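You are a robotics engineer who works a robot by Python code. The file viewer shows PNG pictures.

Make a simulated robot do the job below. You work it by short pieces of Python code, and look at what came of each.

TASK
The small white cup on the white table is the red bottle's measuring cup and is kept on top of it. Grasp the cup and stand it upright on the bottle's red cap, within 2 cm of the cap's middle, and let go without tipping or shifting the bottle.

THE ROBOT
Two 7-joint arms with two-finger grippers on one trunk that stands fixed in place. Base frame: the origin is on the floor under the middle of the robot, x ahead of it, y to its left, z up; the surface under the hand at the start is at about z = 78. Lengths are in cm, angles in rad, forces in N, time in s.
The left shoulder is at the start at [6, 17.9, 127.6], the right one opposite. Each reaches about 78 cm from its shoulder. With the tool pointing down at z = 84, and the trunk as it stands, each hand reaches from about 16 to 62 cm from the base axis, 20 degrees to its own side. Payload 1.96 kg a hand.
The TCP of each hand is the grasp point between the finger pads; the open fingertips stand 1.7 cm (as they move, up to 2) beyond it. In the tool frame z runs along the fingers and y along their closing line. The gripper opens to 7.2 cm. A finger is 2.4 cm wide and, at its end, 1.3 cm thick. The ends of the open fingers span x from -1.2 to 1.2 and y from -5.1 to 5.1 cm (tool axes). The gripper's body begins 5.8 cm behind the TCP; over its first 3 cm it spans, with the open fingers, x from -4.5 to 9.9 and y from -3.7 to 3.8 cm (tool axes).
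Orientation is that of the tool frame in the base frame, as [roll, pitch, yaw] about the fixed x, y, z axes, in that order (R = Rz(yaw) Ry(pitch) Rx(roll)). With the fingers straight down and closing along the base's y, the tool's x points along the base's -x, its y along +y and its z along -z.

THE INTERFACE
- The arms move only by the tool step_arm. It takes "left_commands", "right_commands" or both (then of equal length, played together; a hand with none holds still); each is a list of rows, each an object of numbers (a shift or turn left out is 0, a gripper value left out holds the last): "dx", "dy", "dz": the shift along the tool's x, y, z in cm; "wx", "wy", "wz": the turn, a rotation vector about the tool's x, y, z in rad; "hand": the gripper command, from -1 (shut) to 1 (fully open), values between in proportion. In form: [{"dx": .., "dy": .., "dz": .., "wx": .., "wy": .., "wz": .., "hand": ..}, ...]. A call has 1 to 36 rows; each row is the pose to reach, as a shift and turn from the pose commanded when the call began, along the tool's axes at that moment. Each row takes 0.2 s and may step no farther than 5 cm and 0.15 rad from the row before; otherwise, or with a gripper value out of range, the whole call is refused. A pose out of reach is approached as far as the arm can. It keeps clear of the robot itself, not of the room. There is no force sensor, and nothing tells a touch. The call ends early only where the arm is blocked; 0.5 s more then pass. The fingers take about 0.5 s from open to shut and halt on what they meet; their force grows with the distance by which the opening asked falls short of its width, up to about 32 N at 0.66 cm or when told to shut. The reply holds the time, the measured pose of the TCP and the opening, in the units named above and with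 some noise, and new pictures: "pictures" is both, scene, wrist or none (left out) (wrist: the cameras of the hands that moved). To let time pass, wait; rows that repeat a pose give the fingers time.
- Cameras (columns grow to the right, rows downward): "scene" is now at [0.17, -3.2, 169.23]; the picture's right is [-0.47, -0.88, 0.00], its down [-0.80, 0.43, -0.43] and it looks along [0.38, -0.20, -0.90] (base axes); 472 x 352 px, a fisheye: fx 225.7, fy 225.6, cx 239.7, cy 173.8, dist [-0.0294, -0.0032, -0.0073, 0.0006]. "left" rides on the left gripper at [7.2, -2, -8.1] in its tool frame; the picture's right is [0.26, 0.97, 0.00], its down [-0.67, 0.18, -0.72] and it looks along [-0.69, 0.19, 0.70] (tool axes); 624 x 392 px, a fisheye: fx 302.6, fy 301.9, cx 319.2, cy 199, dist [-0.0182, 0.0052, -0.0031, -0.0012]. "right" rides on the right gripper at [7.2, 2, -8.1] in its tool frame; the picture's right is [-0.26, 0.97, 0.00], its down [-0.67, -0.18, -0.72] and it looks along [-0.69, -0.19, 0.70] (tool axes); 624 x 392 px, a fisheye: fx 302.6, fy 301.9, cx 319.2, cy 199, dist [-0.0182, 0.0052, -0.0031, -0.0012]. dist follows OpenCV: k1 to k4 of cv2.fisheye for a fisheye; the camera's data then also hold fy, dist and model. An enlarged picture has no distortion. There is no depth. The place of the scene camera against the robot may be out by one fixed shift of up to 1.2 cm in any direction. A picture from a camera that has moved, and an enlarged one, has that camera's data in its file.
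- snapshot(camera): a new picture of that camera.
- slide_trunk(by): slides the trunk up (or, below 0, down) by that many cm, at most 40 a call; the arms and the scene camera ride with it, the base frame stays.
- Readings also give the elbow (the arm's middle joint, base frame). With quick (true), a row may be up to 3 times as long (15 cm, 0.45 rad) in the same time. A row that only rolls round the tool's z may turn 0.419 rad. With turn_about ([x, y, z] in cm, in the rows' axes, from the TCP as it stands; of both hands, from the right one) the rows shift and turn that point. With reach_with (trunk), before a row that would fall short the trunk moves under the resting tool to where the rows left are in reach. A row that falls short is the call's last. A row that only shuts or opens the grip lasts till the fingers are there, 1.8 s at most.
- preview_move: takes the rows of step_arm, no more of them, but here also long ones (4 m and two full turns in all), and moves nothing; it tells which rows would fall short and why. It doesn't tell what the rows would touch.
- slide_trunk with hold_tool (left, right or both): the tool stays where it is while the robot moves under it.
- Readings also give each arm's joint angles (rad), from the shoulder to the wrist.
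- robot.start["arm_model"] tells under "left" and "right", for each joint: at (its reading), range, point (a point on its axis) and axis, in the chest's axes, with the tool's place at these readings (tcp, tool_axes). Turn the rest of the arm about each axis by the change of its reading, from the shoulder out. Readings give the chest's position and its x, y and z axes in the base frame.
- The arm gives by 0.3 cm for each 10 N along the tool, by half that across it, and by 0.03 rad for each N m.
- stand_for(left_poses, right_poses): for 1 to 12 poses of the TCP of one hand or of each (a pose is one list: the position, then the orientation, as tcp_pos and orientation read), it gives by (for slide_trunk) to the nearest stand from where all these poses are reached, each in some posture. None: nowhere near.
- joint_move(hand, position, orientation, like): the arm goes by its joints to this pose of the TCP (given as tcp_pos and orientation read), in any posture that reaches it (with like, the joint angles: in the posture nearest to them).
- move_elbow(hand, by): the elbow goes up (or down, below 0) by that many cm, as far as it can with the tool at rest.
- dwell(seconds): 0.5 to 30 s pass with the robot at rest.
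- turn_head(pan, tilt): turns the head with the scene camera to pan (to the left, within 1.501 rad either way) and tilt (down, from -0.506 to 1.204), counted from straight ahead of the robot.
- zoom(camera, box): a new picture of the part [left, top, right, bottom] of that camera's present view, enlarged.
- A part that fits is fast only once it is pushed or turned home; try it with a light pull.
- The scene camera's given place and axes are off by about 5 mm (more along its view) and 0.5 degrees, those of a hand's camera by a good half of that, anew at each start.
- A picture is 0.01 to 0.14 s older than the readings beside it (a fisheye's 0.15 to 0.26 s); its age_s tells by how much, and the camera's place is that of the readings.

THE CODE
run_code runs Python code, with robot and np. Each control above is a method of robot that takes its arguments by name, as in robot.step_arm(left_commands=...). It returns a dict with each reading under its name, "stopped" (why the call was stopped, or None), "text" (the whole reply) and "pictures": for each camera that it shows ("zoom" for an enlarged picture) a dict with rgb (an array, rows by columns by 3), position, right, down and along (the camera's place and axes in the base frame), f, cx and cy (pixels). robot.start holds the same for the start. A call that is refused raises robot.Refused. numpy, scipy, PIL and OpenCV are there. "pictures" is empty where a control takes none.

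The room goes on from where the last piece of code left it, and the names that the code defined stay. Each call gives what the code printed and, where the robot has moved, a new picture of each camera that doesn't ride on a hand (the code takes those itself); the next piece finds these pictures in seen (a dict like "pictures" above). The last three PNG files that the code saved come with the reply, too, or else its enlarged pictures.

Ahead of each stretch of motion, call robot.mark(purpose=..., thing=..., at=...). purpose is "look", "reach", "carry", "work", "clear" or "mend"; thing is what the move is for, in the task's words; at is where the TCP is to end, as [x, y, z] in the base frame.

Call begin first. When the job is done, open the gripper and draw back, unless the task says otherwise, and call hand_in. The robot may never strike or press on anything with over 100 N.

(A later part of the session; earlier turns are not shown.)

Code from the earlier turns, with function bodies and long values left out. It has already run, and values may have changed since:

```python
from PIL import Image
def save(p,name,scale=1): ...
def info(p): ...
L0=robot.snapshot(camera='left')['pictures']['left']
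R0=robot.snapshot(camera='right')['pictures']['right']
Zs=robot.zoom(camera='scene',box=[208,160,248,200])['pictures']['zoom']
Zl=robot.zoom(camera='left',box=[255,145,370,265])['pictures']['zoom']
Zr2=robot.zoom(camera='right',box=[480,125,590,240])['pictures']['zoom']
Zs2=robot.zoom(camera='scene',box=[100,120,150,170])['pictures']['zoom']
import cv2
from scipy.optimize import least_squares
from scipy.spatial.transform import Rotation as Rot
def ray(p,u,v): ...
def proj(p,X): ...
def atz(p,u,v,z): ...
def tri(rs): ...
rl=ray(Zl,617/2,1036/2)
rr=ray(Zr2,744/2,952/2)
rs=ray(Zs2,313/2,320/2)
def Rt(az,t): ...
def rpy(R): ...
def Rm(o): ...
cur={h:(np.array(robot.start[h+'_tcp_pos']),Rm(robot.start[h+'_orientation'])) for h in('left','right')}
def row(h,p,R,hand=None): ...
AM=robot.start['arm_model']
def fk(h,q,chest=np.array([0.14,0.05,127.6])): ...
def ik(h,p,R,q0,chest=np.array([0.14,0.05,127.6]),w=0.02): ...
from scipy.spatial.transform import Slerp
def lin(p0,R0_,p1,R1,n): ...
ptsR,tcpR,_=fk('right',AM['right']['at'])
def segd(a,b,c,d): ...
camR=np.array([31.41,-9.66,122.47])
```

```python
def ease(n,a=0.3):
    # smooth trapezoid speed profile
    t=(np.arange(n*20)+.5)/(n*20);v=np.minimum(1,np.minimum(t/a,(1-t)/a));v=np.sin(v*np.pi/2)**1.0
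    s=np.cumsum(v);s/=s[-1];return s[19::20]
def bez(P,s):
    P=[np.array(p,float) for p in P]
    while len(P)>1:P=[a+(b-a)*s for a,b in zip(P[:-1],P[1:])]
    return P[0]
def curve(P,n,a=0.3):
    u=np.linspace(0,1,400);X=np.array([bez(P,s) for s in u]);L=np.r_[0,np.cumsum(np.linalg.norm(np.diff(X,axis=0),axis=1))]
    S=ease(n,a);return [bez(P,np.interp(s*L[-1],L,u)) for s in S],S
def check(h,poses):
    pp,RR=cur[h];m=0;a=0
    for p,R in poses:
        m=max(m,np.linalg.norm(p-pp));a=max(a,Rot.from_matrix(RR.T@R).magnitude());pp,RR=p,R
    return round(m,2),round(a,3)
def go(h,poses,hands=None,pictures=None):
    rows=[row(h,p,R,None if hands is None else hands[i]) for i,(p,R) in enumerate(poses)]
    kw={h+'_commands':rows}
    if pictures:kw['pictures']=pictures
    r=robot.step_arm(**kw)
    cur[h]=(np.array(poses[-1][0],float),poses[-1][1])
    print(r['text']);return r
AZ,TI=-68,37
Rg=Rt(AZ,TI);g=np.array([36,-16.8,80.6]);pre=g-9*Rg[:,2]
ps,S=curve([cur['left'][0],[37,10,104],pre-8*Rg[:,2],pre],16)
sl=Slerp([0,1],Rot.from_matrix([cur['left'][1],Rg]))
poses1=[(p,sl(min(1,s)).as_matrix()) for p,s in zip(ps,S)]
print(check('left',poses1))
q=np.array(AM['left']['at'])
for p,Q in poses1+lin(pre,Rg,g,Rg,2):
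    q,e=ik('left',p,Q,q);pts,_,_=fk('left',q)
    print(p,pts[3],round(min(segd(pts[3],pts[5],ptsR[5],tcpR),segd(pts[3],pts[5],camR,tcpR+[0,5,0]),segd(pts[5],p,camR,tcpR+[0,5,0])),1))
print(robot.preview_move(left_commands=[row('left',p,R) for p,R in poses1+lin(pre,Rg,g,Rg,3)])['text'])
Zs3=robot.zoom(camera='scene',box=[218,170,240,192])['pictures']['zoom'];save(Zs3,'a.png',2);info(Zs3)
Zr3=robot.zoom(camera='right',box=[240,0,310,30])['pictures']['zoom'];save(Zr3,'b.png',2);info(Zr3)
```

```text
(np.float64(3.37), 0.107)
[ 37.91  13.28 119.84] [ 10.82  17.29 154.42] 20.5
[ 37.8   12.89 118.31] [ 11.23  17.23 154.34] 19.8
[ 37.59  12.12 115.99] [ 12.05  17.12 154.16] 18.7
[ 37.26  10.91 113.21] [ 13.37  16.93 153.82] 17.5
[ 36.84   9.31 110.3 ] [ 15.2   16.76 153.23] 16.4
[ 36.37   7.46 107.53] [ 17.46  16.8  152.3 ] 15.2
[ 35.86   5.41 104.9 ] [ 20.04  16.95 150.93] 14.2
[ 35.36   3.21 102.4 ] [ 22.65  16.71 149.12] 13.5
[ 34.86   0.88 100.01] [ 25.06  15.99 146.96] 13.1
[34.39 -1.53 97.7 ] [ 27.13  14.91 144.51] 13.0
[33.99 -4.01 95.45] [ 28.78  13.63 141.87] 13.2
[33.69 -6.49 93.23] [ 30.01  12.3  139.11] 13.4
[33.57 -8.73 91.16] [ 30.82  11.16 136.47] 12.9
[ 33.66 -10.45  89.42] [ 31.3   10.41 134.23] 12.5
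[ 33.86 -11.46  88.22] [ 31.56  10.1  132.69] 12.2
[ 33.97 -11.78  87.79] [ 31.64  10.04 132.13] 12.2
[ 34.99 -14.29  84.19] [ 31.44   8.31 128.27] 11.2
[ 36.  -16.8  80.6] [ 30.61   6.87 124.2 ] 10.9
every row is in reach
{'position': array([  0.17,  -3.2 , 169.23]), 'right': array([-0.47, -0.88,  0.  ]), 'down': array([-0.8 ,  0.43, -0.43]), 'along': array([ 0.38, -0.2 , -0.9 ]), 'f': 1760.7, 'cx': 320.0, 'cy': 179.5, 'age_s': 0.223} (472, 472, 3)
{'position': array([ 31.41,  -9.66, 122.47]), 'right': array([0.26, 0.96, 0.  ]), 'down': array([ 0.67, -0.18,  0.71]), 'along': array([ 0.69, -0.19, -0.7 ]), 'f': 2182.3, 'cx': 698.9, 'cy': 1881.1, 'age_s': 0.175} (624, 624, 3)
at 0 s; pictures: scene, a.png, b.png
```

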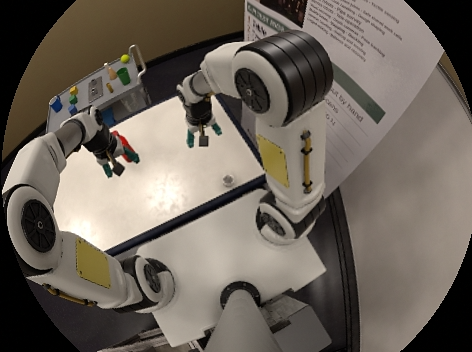

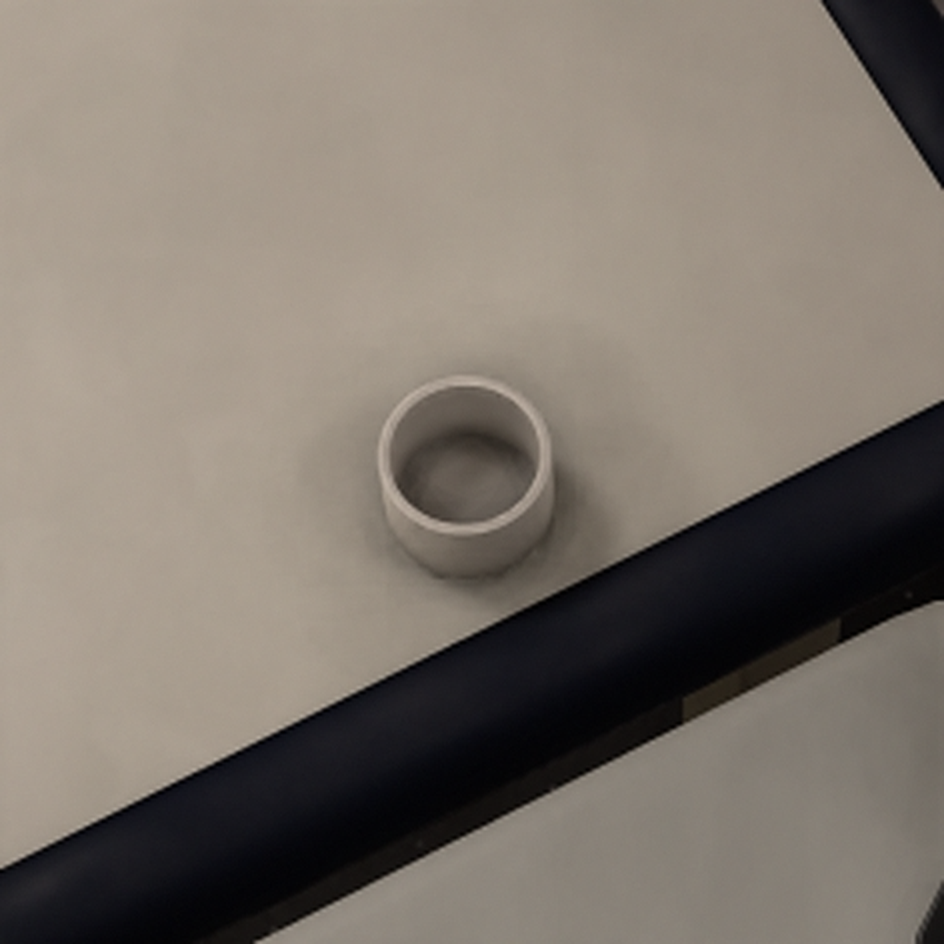

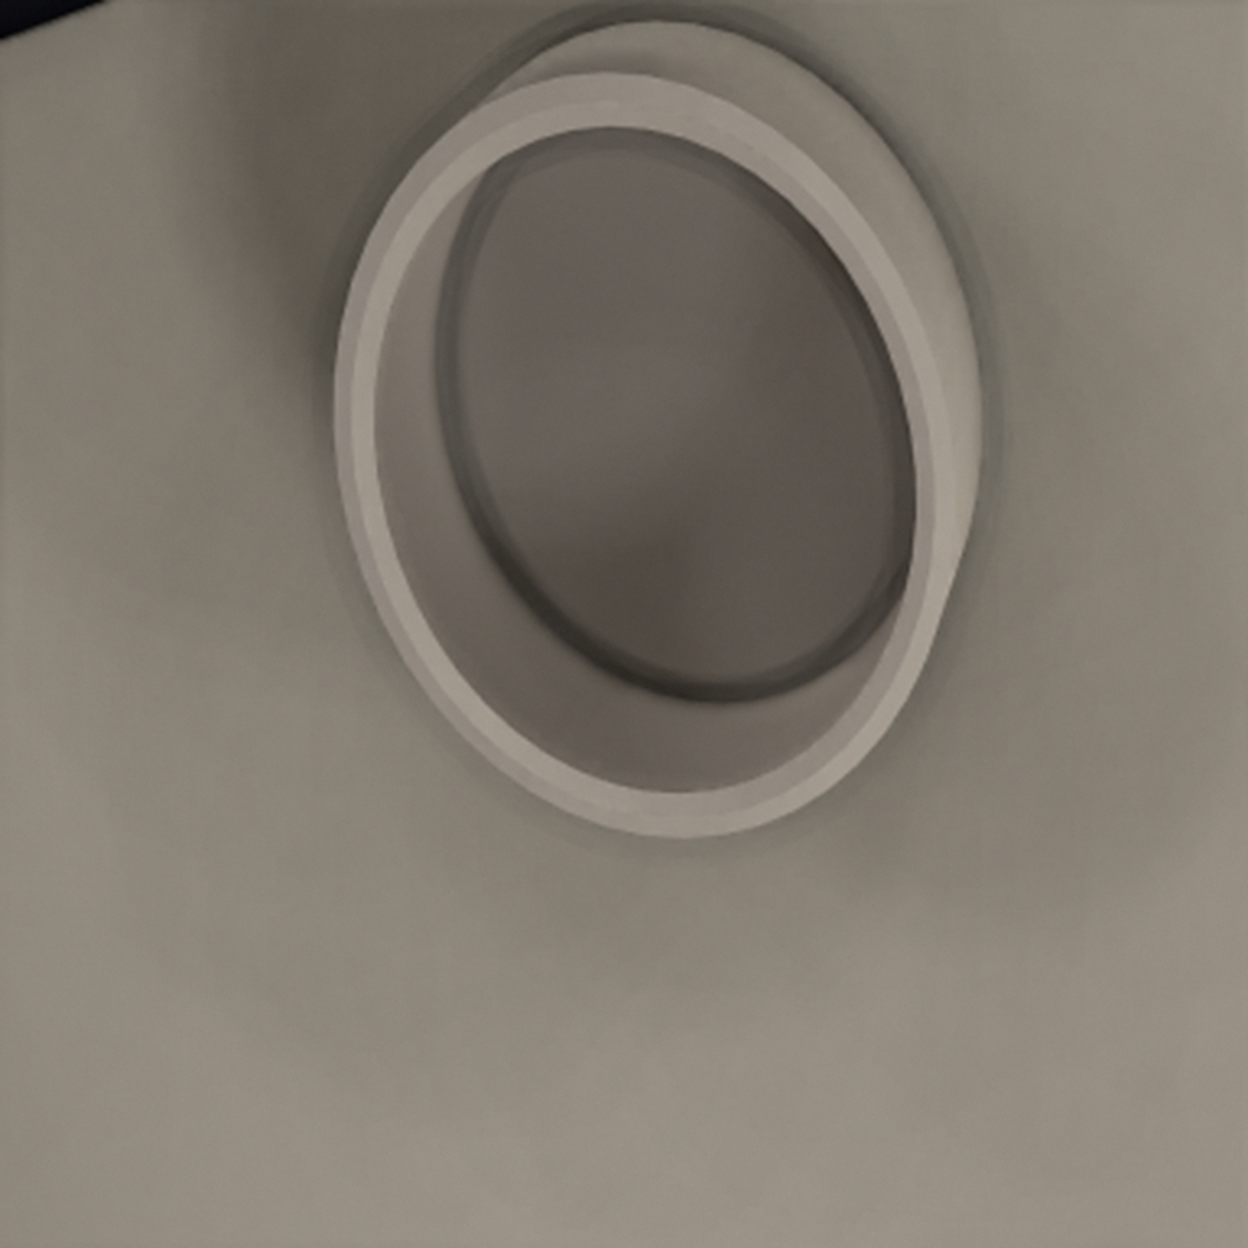

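```python
robot.mark(purpose='reach',thing='small white cup',at=pre.tolist())
r=go('left',poses1)
L1=robot.snapshot(camera='left')['pictures']['left'];info(L1);save(L1,'l.png',2)
c=proj(L1,[36,-16.8,79.5])[0];print(c)
Z1=robot.zoom(camera='left',box=[int(c[0]-65),int(max(0,c[1]-65)),int(c[0]+65),int(max(0,c[1]-65))+130])['pictures']['zoom'];info(Z1);save(Z1,'a.png',2)
```

```text
time: 4.2
left_tcp_pos: [33.8, -11.91, 87.79]
left_orientation: [3.14, 0.645, 1.952]
left_opening: 7.2
left_joint angles: [-0.215, 1.3, 0.417, 1.923, -0.232, -0.478, -0.714]
left_elbow: [31.75, 10.83, 131.99]
right_tcp_pos: [38.49, -11.75, 114.4]
right_orientation: [3.141, -0.001, -3.14]
right_opening: 7.16
right_joint angles: [-0.251, 0.195, -0.065, 2.176, 0.017, 0.77, 0.175]
right_elbow: [14.29, -15.75, 153.5]
left joints allow a turn about the tool's z of: [3.316, -2.967]
trunk travel left (down, up): [-82.1, 16.9]
chest position: [0.17, -0.07, 127.62]
chest axes: [[1.0, 0.0, -0.0017], [0.0, 1.0, 0.0005], [0.0017, -0.0005, 1.0]]
head pan, tilt: [-0.494, 1.129]
{'position': array([28.01, -2.83, 89.84]), 'right': array([ 0.82,  0.56, -0.16]), 'down': array([ 0.21, -0.03,  0.98]), 'along': array([ 0.54, -0.83, -0.14]), 'f': 302.6, 'cx': 319.2, 'cy': 199.0, 'fy': 301.9, 'dist': array([-0.02,  0.01, -0.  , -0.  ]), 'model': 'fisheye', 'age_s': 0.164} (392, 624, 3)
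[325.5   69.51]
{'position': array([28.01, -2.83, 89.84]), 'right': array([ 0.82,  0.56, -0.16]), 'down': array([ 0.21, -0.03,  0.98]), 'along': array([ 0.54, -0.83, -0.14]), 'f': 1112.9, 'cx': 285.2, 'cy': 867.4, 'age_s': 0.164} (624, 624, 3)
at 4 s; pictures: scene, l.png, a.png
```

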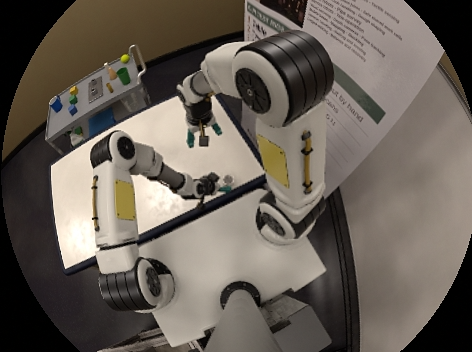

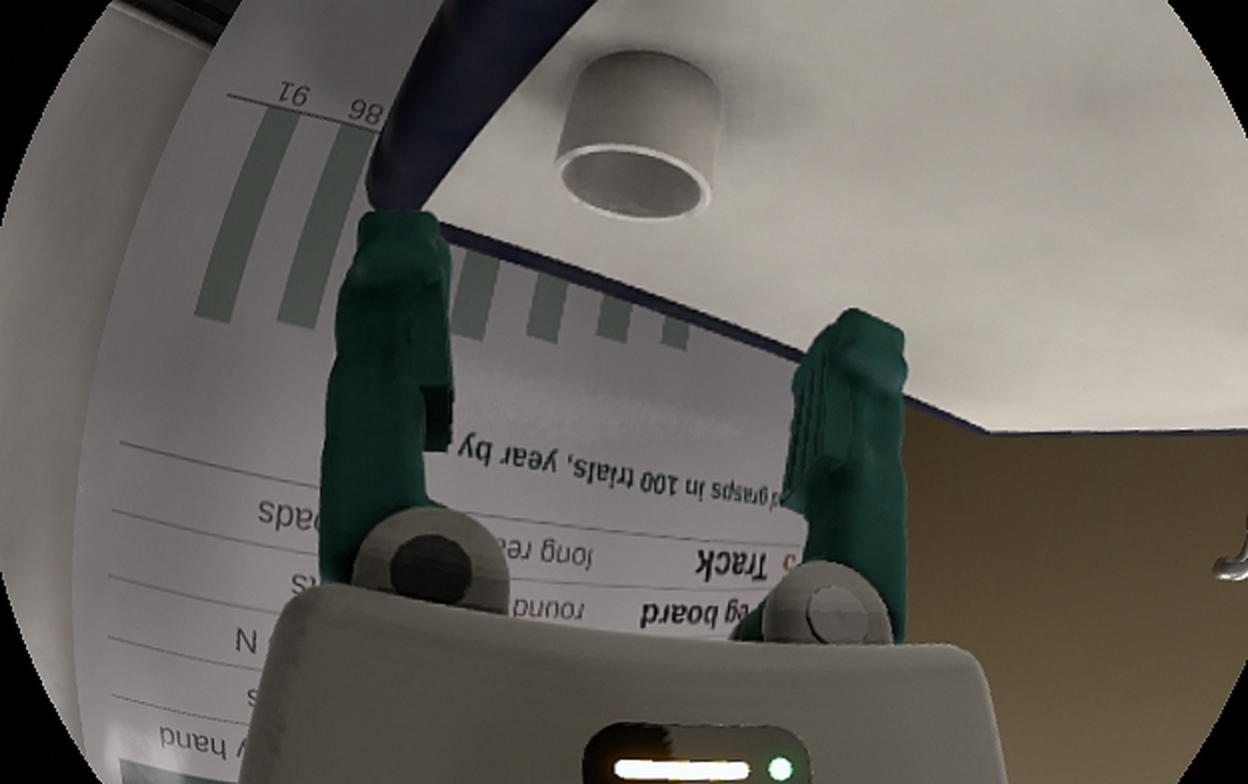

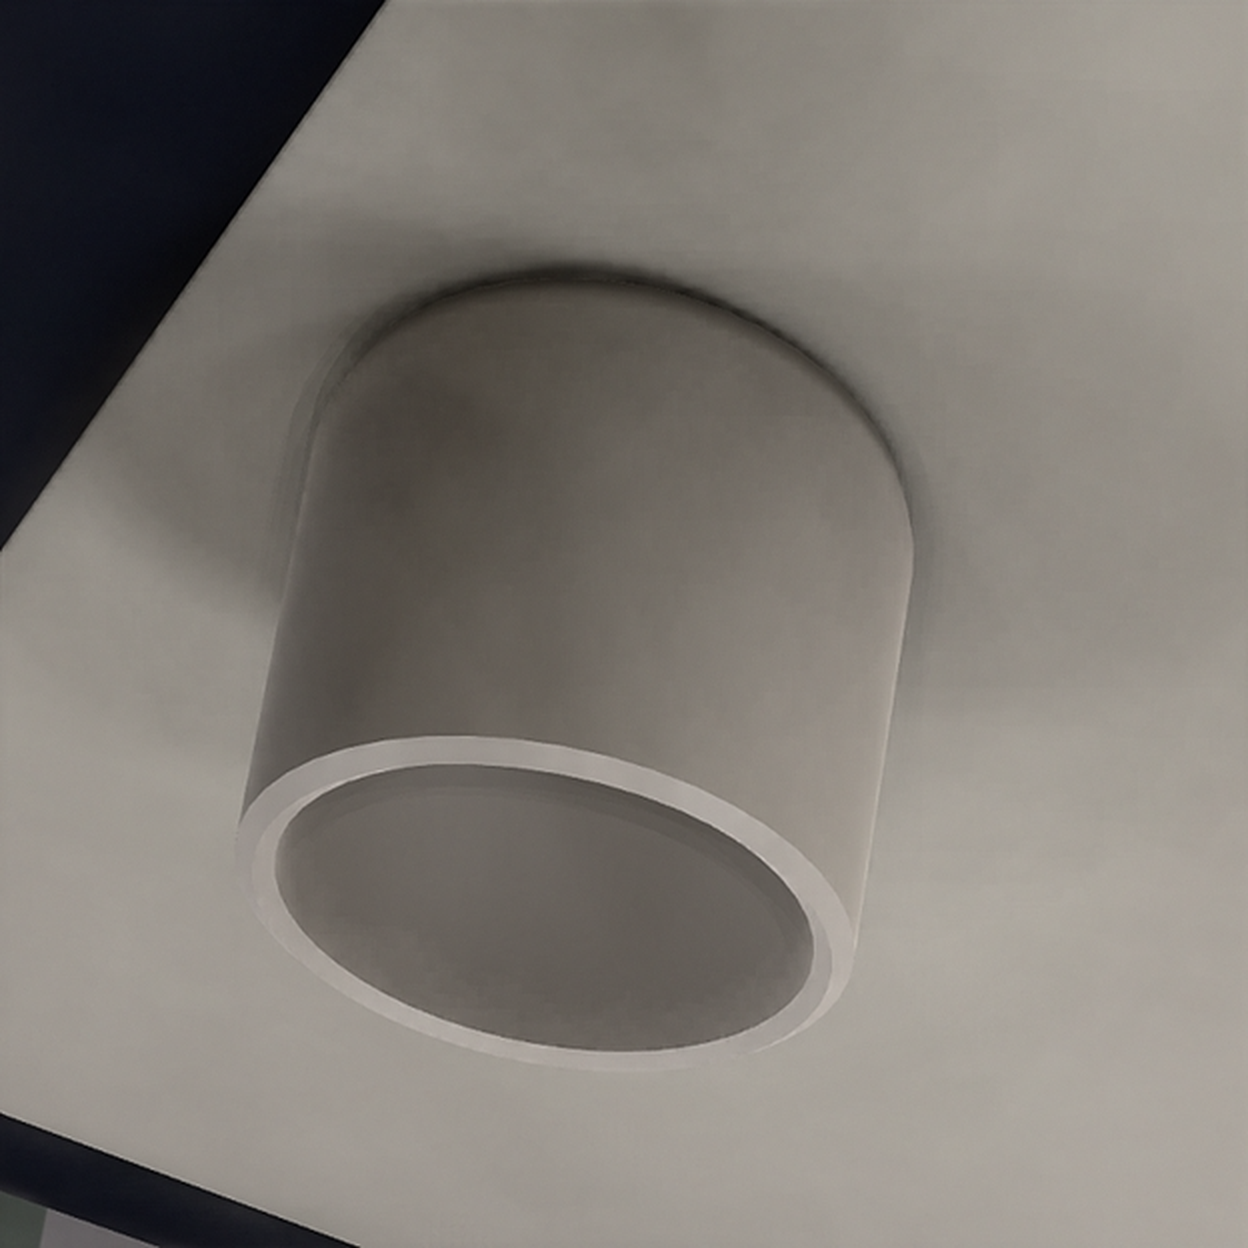

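```python
th=np.linspace(0,2*np.pi,721)
def circ(x,y,z,r): return np.c_[x+r*np.cos(th),y+r*np.sin(th),np.full_like(th,z)]
def pert(p,e):
    q=dict(p);Q=Rot.from_rotvec(e[3:]).as_matrix();q['position']=p['position']+e[:3]
    for k in('right','down','along'):q[k]=Q@p[k]
    return q
def dcurve(C,pts):
    out=[]
    A=C[:-1];B=C[1:];D=B-A
    for p in pts:
        s=np.clip(((p-A)*D).sum(1)/(D*D).sum(1),0,1);N=A+D*s[:,None];i=np.argmin(((N-p)**2).sum(1))
        v=p-N[i];out.append((D[i,0]*v[1]-D[i,1]*v[0])/np.linalg.norm(D[i]))
    return np.array(out)
P=lambda *a:(np.array(a,float)+.5)/2-.5
obs=[(Z1,0,'top',P((450,736),(600,750),(750,812),(853,945),(760,1051),(620,1071),(400,1022),(238,850),(300,770))),
(Z1,0,'bot',P((580,280),(450,297),(700,303),(800,362),(880,440),(370,345))),
(Zr3,1,'top',P((605,72),(334,410),(680,837),(400,655),(880,745),(400,185))),
(Zr3,1,'bot',P((660,21),(850,103),(940,225))),
(Zs3,2,'top',P((378,455),(552,455),(465,376),(467,535))),(Zs3,2,'bot',P((470,577)))]
def f(v):
    x,y,z0,h,r_=v[:5];E=v[5:].reshape(3,6);res=[]
    for p,i,w,pts in obs:
        res+=list(dcurve(proj(pert(p,E[i]),circ(x,y,z0+(h if w=='top' else 0),r_)),pts)/1.5)
    sig=np.array([[.2]*3+[.004]*3,[.2]*3+[.004]*3,[.7]*3+[.007]*3])
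    return np.r_[res,(E/sig).ravel()]
s=least_squares(f,np.r_[36,-16.8,78,3.3,2.4,np.zeros(18)],x_scale='jac')
cov=np.linalg.inv(s.jac.T@s.jac)
print(s.x[:5],np.sqrt(np.diag(cov))[:5]);print(s.x[5:].reshape(3,6)*[1,1,1,57,57,57]);print(s.fun[:29])
cup=s.x[:5].copy()
```

```text
[ 35.74 -16.75  78.01   3.37   2.35] [0.17 0.19 0.29 0.04 0.02]
[[ 0.11 -0.02  0.    0.25  0.02  0.03]
 [-0.09 -0.    0.    0.08  0.13 -0.01]
 [-0.24  0.27 -0.05  0.17  0.19  0.04]]
[-0.1   1.04  0.51 -0.11  0.52  0.8   0.2  -0.45 -0.61  1.05  0.71  1.
 -1.7  -0.98 -0.59  0.39 -0.06 -0.71  0.21  0.87  0.01 -0.01 -0.6  -0.14
  0.22  0.23 -0.28  0.48 -0.84]
at 4 s; pictures: none, as the robot has not moved
```

```python
for nm,pt in (('inner',(0,1113)),('inner',(360,1247)),('sil',(0,1193)),('sil',(160,1247)),('near inner',(385,0)),('near inner',(0,550))):
    o,d=ray(Z1,pt[0]/2,pt[1]/2);print(nm,atz(Z1,pt[0]/2,pt[1]/2,78),d)
for nm,pt in (('inner',(400,165)),('outer',(375,180)),('inner',(341,46)),('outer',(312,50))):
    print(nm,atz(R0,pt[0]/2,pt[1]/2,78))
print(atz(Zs,500/2,640/2,78),atz(Zs,560/2,790/2,78),atz(Zs,880/2,80/2,78))
Zq=robot.zoom(camera='left',box=[170,40,270,140])['pictures']['zoom'];save(Zq,'a.png',2);info(Zq)
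Zq2=robot.zoom(camera='right',box=[145,0,215,70])['pictures']['zoom'];save(Zq2,'b.png',2);info(Zq2)
```

```text
inner [ 36.5  -33.21  78.  ] [ 0.25 -0.9  -0.35]
inner [ 42.34 -33.16  78.  ] [ 0.4  -0.85 -0.33]
sil [ 37.64 -36.38  78.  ] [ 0.26 -0.91 -0.32]
sil [ 40.31 -36.25  78.  ] [ 0.33 -0.89 -0.32]
near inner [ 32.08 -14.14  78.  ] [ 0.24 -0.67 -0.7 ]
near inner [ 32.13 -21.    78.  ] [ 0.19 -0.82 -0.54]
inner [ 43.81 -33.22  78.  ]
outer [ 44.21 -36.    78.  ]
inner [ 32.33 -33.33  78.  ]
outer [ 31.44 -35.81  78.  ]
[ 32.85 -15.97  78.  ] [ 28.22 -15.41  78.  ] [ 43.33 -34.1   78.  ]
{'position': array([28.01, -2.83, 89.84]), 'right': array([ 0.82,  0.56, -0.16]), 'down': array([ 0.21, -0.03,  0.98]), 'along': array([ 0.54, -0.83, -0.14]), 'f': 1385.6, 'cx': 848.9, 'cy': 901.2, 'age_s': 0.164} (624, 624, 3)
{'position': array([ 31.41,  -9.81, 122.49]), 'right': array([0.26, 0.97, 0.  ]), 'down': array([ 0.68, -0.18,  0.71]), 'along': array([ 0.69, -0.19, -0.7 ]), 'f': 1403.7, 'cx': 1148.8, 'cy': 1296.1, 'age_s': 0.176} (624, 624, 3)
at 4 s; pictures: a.png, b.png
```

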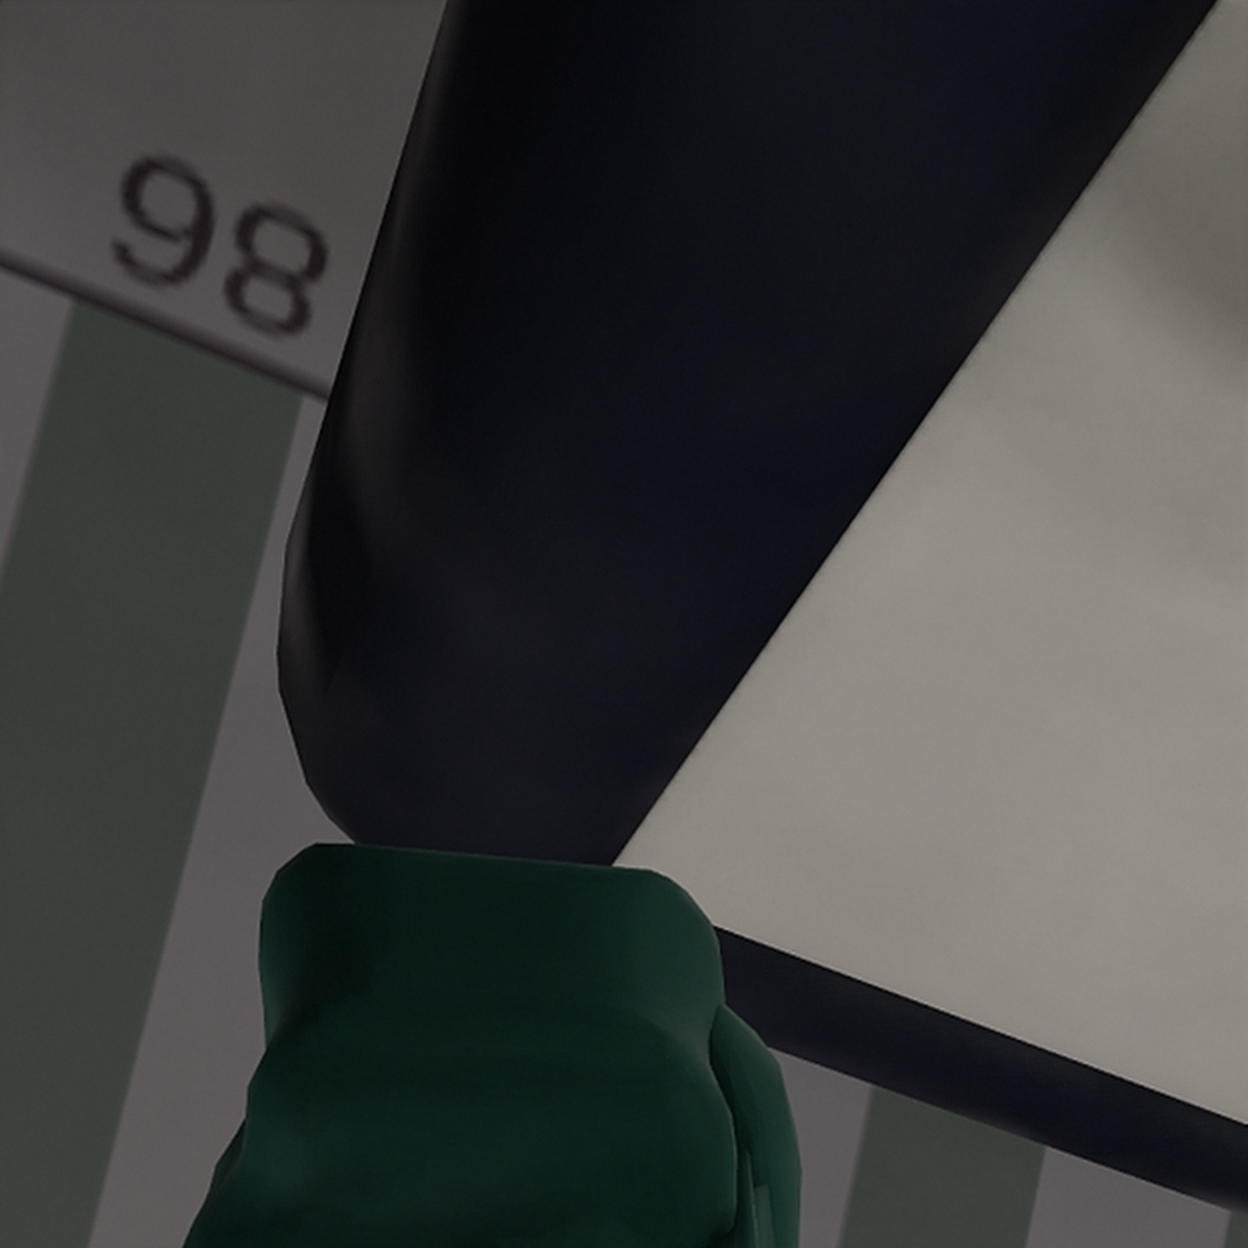

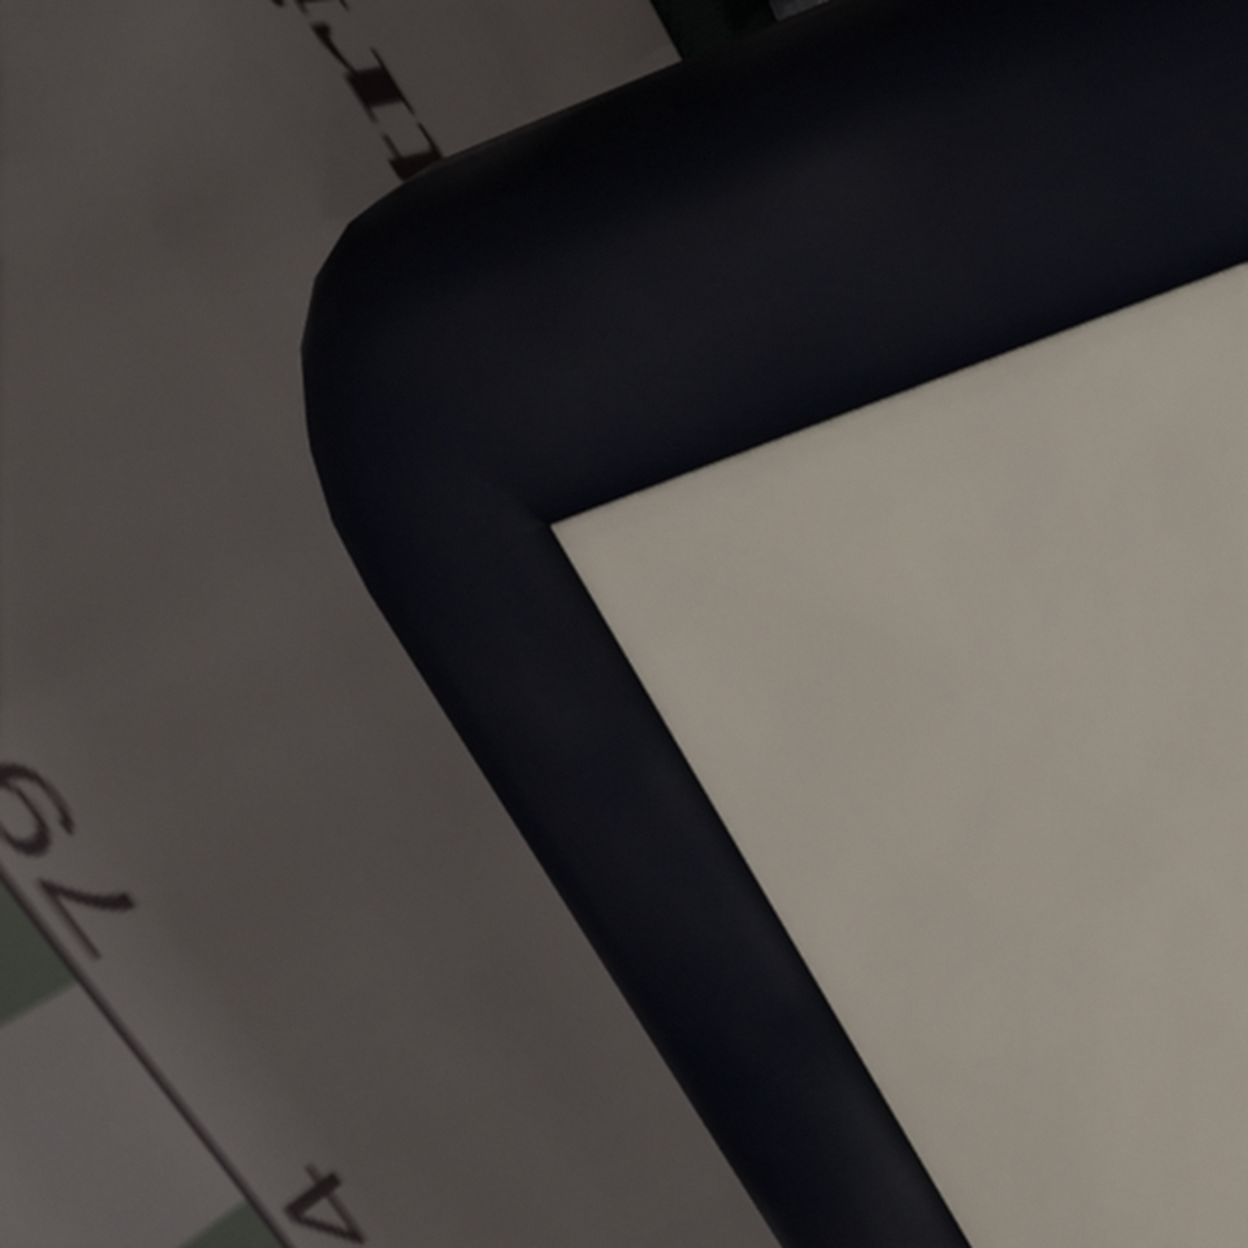

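```python
g=np.array([35.8,-16.7,81.1])
ps,S=curve([cur['left'][0],g-3*Rg[:,2],g],7,0.45)
poses=[(p,Rg) for p in ps];print(check('left',poses))
H=lambda o:2*o/7.2-1
robot.mark(purpose='reach',thing='small white cup',at=g.tolist())
r=go('left',poses,[H(6.6)]*7)
L2=robot.snapshot(camera='left')['pictures']['left'];save(L2,'l.png',2)
Z2=robot.zoom(camera='left',box=[200,40,440,280])['pictures']['zoom'];info(Z2)
def overlay(p,curves,name,sc=2):
    im=cv2.resize(p['rgb'],None,fx=sc,fy=sc,interpolation=cv2.INTER_CUBIC).copy()
    for C in curves:
        for u,v in (proj(p,C[::8])+.5)*sc-.5: cv2.circle(im,(int(round(u)),int(round(v))),1,(0,255,255),-1)
    Image.fromarray(im).save(name)
overlay(Z2,[circ(cup[0],cup[1],cup[2],cup[4]),circ(cup[0],cup[1],cup[2]+cup[3],cup[4])],'a.png')
Zr4=robot.zoom(camera='scene',box=[200,155,250,205])['pictures']['zoom'];save(Zr4,'b.png',2)
```

```text
(np.float64(1.8), 0.0)
time: 5.9
left_tcp_pos: [35.55, -16.87, 81.04]
left_orientation: [-3.14, 0.641, 1.953]
left_opening: 6.6
left_joint angles: [-0.349, 1.571, 0.419, 1.522, -0.232, -0.374, -0.696]
left_elbow: [30.96, 7.2, 124.4]
right_tcp_pos: [38.48, -11.77, 114.4]
right_orientation: [3.141, -0.001, -3.14]
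right_opening: 7.16
right_joint angles: [-0.251, 0.195, -0.065, 2.176, 0.017, 0.77, 0.175]
right_elbow: [14.29, -15.75, 153.5]
left joints allow a turn about the tool's z of: [2.793, -2.269]
trunk travel left (down, up): [-82.1, 16.9]
chest position: [0.17, -0.09, 127.62]
chest axes: [[1.0, 0.0, -0.0016], [0.0, 1.0, 0.0006], [0.0016, -0.0006, 1.0]]
head pan, tilt: [-0.494, 1.129]
{'position': array([29.9 , -7.67, 83.01]), 'right': array([ 0.82,  0.55, -0.16]), 'down': array([ 0.21, -0.04,  0.98]), 'along': array([ 0.54, -0.83, -0.15]), 'f': 662.5, 'cx': 309.5, 'cy': 422.3, 'age_s': 0.184} (624, 624, 3)
at 6 s; pictures: scene, l.png, a.png, b.png
```

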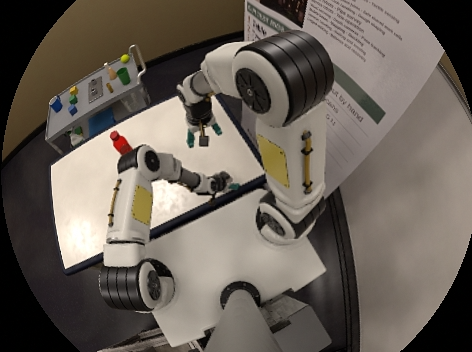

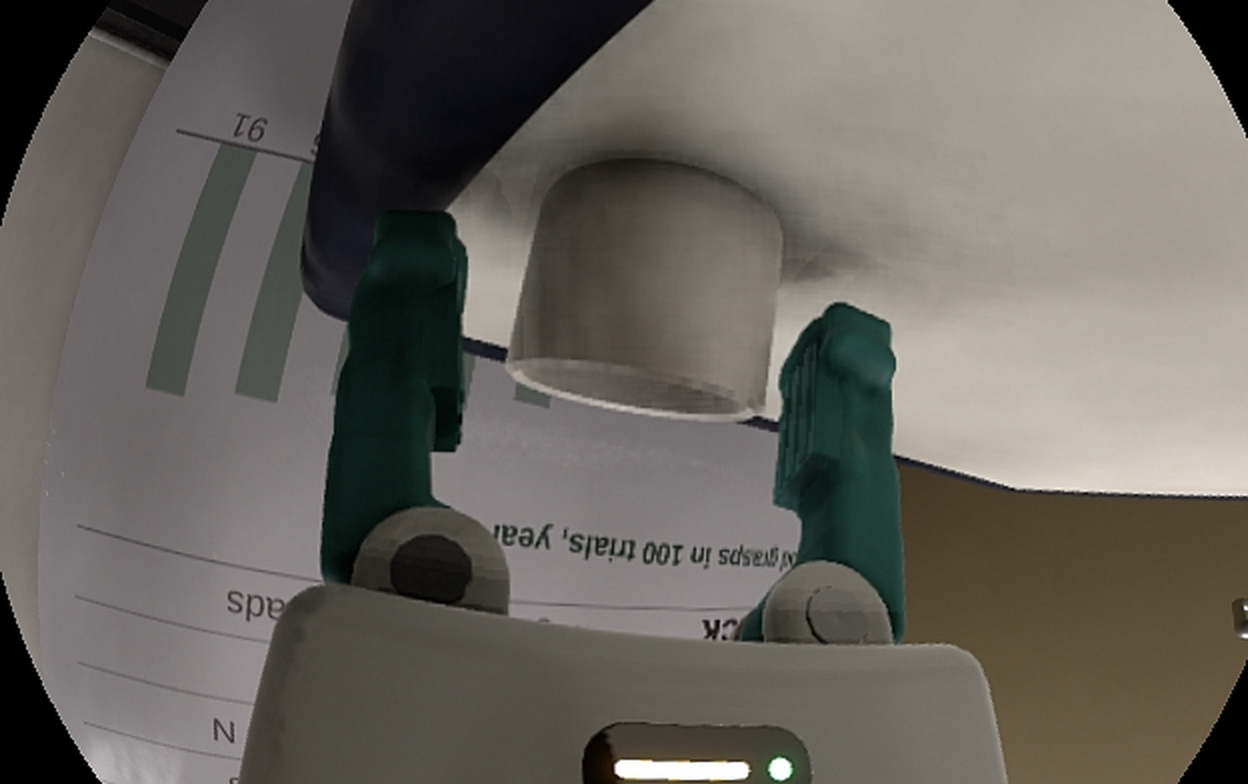

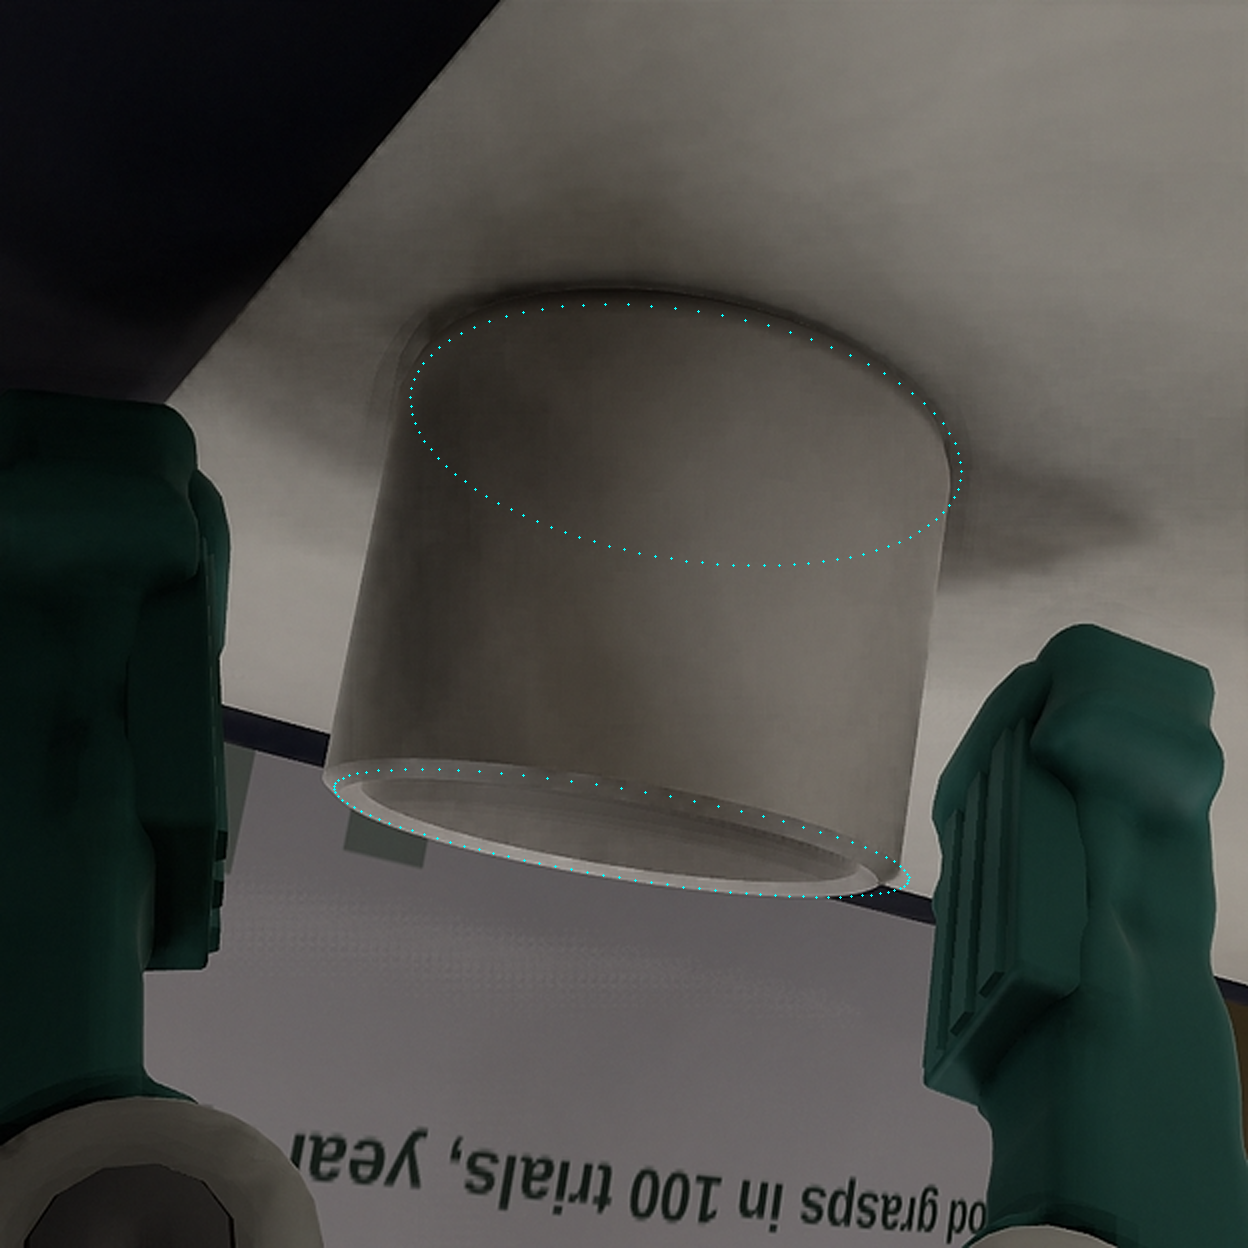

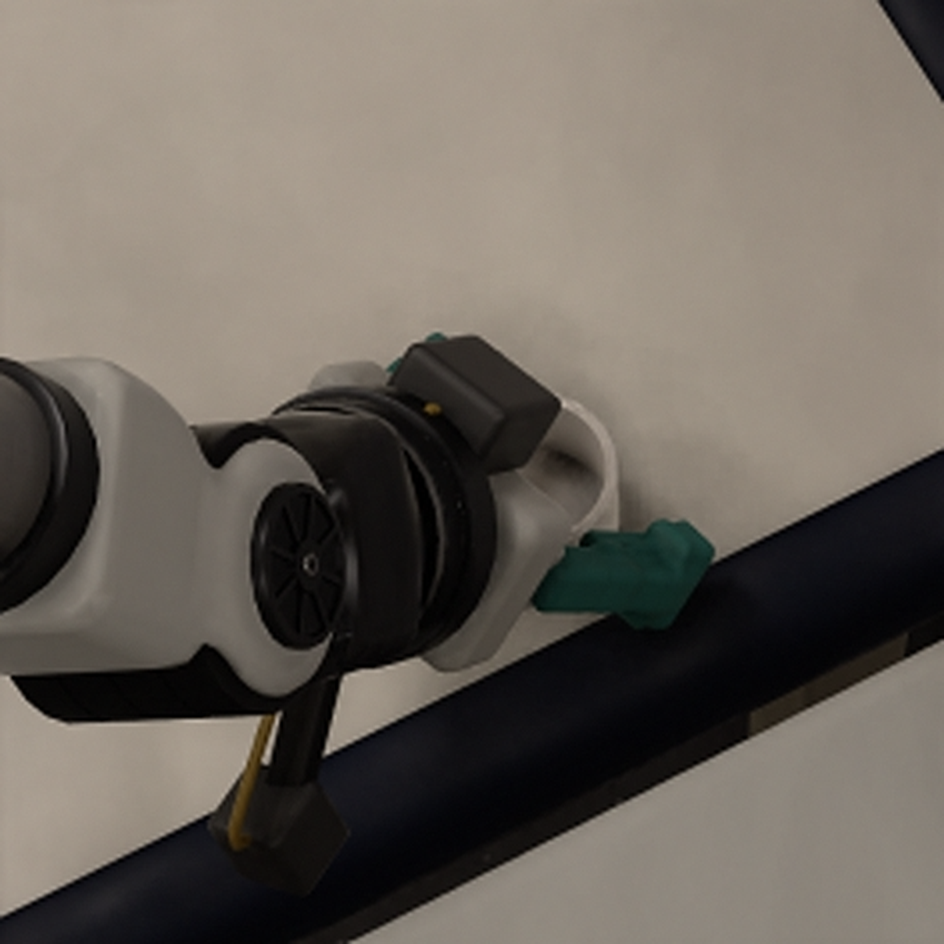

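```python
robot.mark(purpose='reach',thing='small white cup',at=g.tolist())
r=go('left',[(g,Rg)],[H(4.15)])
Z3=robot.zoom(camera='left',box=[200,40,440,280])['pictures']['zoom'];info(Z3)
overlay(Z3,[circ(cup[0],cup[1],cup[2],cup[4]),circ(cup[0],cup[1],cup[2]+cup[3],cup[4])],'a.png')
Zs5=robot.zoom(camera='scene',box=[100,120,140,160])['pictures']['zoom'];info(Zs5);save(Zs5,'b.png',2)
rgrasp=r
```

```text
time: 7.2
left_tcp_pos: [35.65, -16.7, 81.04]
left_orientation: [3.141, 0.646, 1.951]
left_opening: 4.62
left_joint angles: [-0.347, 1.569, 0.417, 1.527, -0.234, -0.382, -0.698]
left_elbow: [30.76, 7.36, 124.73]
right_tcp_pos: [38.49, -11.76, 114.4]
right_orientation: [3.141, -0.001, -3.14]
right_opening: 7.16
right_joint angles: [-0.251, 0.195, -0.065, 2.176, 0.017, 0.77, 0.175]
right_elbow: [14.29, -15.75, 153.5]
left joints allow a turn about the tool's z of: [2.793, -2.269]
trunk travel left (down, up): [-82.1, 16.9]
chest position: [0.17, -0.09, 127.62]
chest axes: [[1.0, 0.0, -0.0017], [0.0, 1.0, 0.0006], [0.0017, -0.0006, 1.0]]
head pan, tilt: [-0.494, 1.129]
{'position': array([29.87, -7.73, 83.1 ]), 'right': array([ 0.82,  0.55, -0.15]), 'down': array([ 0.21, -0.03,  0.98]), 'along': array([ 0.54, -0.83, -0.14]), 'f': 662.5, 'cx': 309.5, 'cy': 422.3, 'age_s': 0.162} (624, 624, 3)
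{'position': array([  0.24,  -3.31, 169.23]), 'right': array([-0.47, -0.88,  0.  ]), 'down': array([-0.8 ,  0.43, -0.43]), 'along': array([ 0.37, -0.2 , -0.9 ]), 'f': 1760.7, 'cx': 1310.7, 'cy': 545.9, 'age_s': 0.222} (472, 472, 3)
at 7 s; pictures: scene, a.png, b.png
```

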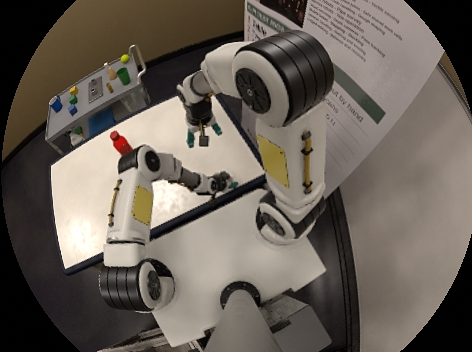

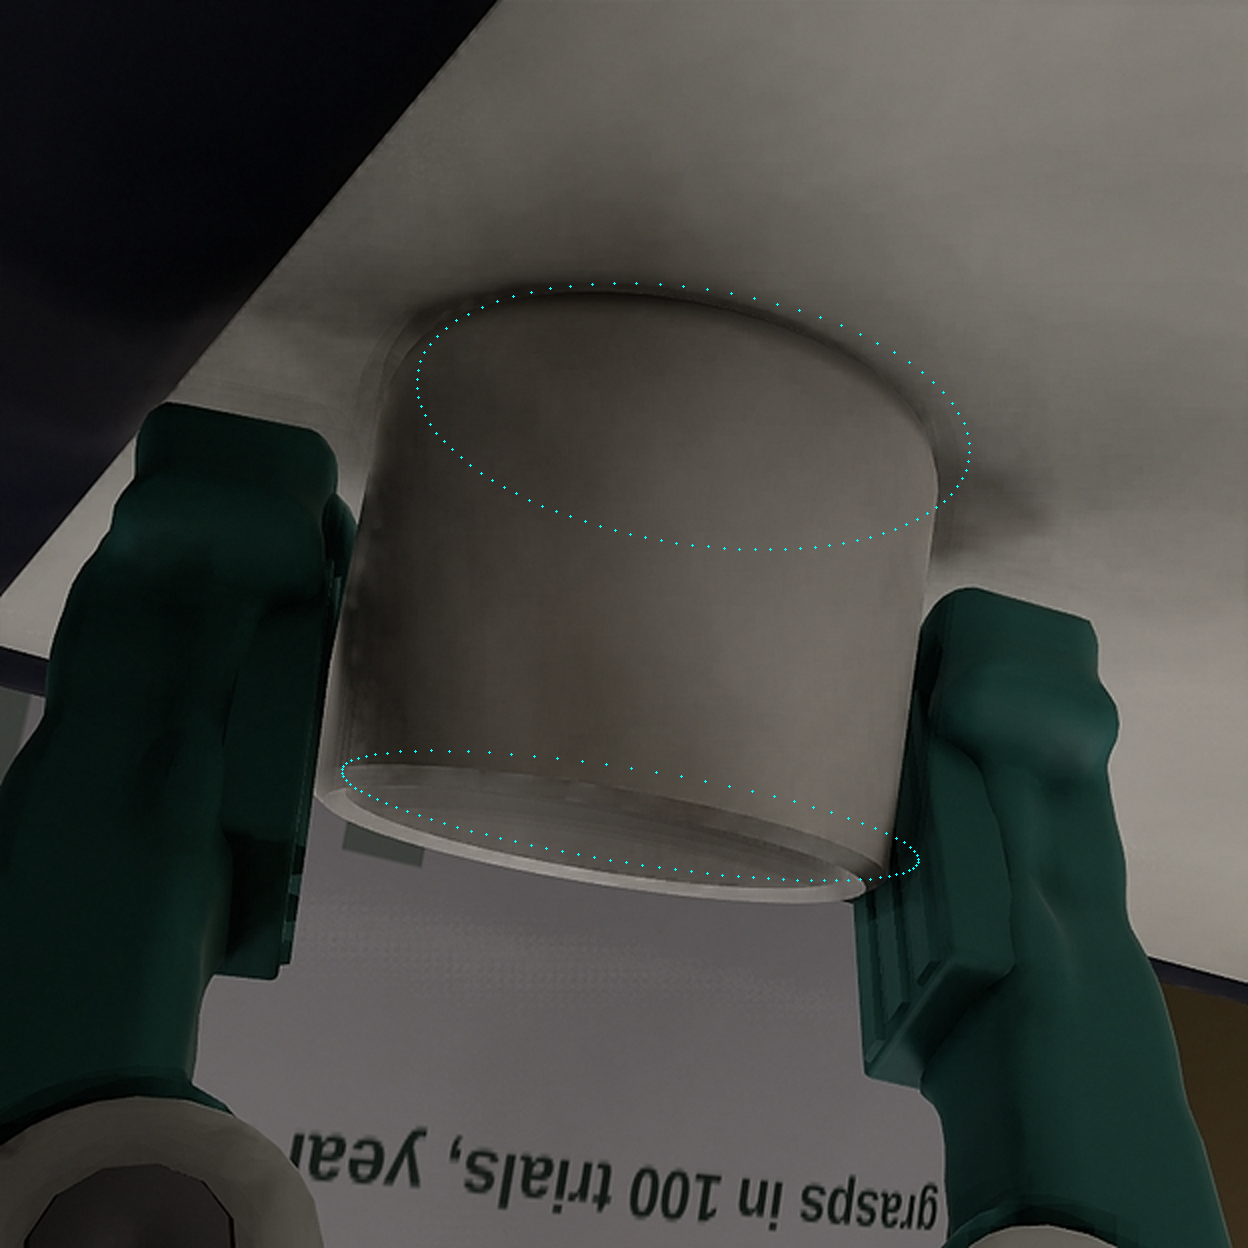

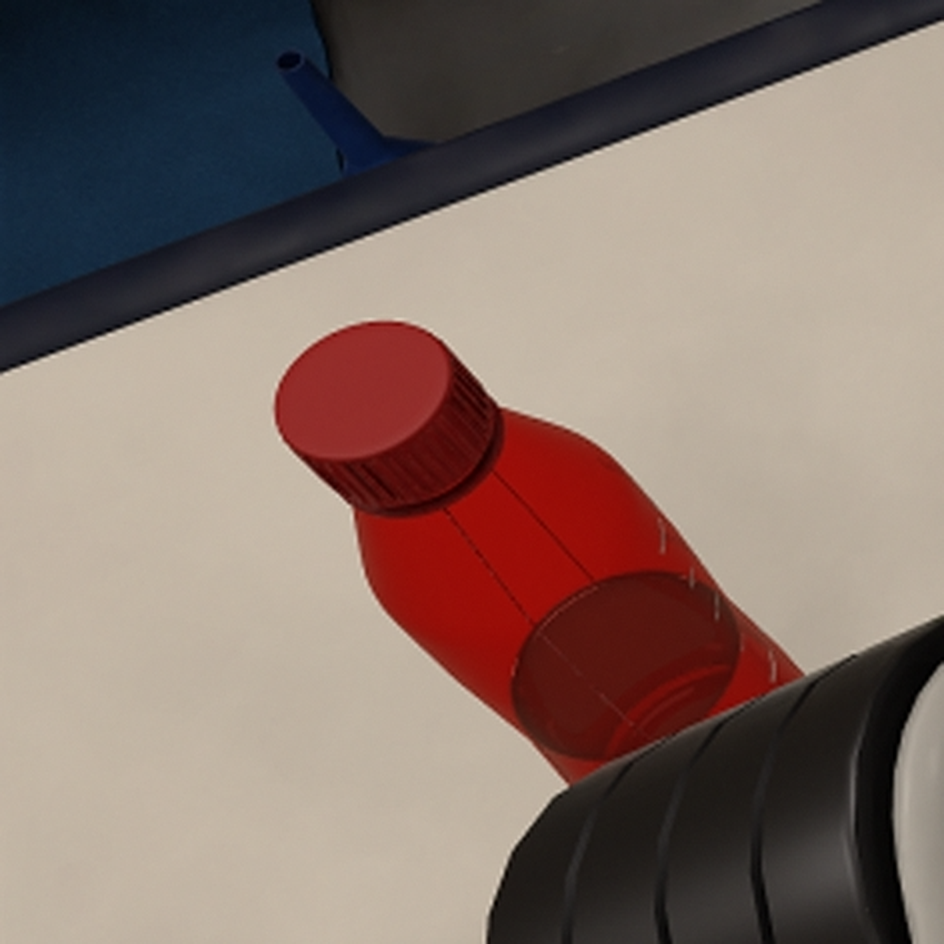

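```python
print(tri([rl,rr,ray(Zs5,363/2,391/2)]))
Rp=Rt(3,TI);prep=np.array([69.7,20.9,105.9])
N=22
ps,S=curve([g,g+[1,2,9],[47,18,110],prep],N,0.3)
def sm(s): return s*s*(3-2*s)
poses2=[(p,Rt(AZ+(3-AZ)*(0.5*s+0.5*sm(s)),TI)) for p,s in zip(ps,S)]
print(check('left',poses2))
q=np.array(rgrasp['left_joint angles'])
for p,Q in poses2:
    q,e=ik('left',p,Q,q);pts,_,_=fk('left',q)
    print(p,pts[3],round(e,2),round(min(segd(pts[3],pts[5],ptsR[5],tcpR),segd(pts[3],pts[5],camR,tcpR+[0,5,-1.7]),segd(pts[5],p,camR,tcpR+[0,5,-1.7])),1))
print(robot.preview_move(left_commands=[row('left',p,R) for p,R in poses2+lin(prep,Rp,np.array([72,21,101.2]),Rp,3)])['text'])
```

```text
(array([72.13, 20.96, 98.22]), [0.25, 0.3, 0.54])
(np.float64(3.57), 0.09)
[ 35.85 -16.59  81.51] [ 30.99   7.54 124.9 ] 0.0 10.3
[ 36.04 -16.12  82.64] [ 31.2    7.79 126.11] 0.0 10.1
[ 36.44 -15.09  84.3 ] [ 31.5    8.45 127.89] 0.0 9.9
[ 37.06 -13.48  86.29] [ 31.77   9.56 130.02] 0.0 10.0
[ 37.91 -11.38  88.43] [ 31.9   11.05 132.32] 0.0 10.4
[38.96 -8.94 90.62] [ 31.77  12.76 134.63] 0.0 11.0
[40.17 -6.34 92.73] [ 31.37  14.54 136.84] 0.0 11.5
[41.5  -3.69 94.72] [ 30.72  16.24 138.86] 0.0 11.7
[42.95 -1.02 96.59] [ 29.87  17.78 140.68] 0.0 12.4
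[44.54  1.65 98.34] [ 28.9   19.11 142.27] 0.0 13.6
[46.28  4.3  99.98] [ 27.91  20.18 143.59] 0.0 15.2
[ 48.19   6.91 101.49] [ 27.03  20.97 144.62] 0.0 17.2
[ 50.28   9.46 102.86] [ 26.38  21.43 145.31] 0.0 19.4
[ 52.58  11.9  104.06] [ 26.06  21.57 145.64] 0.0 21.9
[ 55.12  14.21 105.07] [ 26.16  21.38 145.57] 0.0 24.4
[ 57.89  16.3  105.83] [ 26.72  20.86 145.02] 0.0 26.8
[ 60.81  18.05 106.3 ] [ 27.66  20.12 143.95] 0.0 29.1
[ 63.65  19.35 106.45] [ 28.8   19.34 142.4 ] 0.0 30.5
[ 66.14  20.18 106.36] [ 29.91  18.68 140.58] 0.0 30.7
[ 68.07  20.64 106.16] [ 30.78  18.23 138.85] 0.0 30.3
[ 69.29  20.84 105.97] [ 31.31  18.   137.58] 0.0 30.1
[ 69.7  20.9 105.9] [ 31.49  17.92 137.11] 0.0 30.0
every row is in reach
at 7 s; pictures: scene
```

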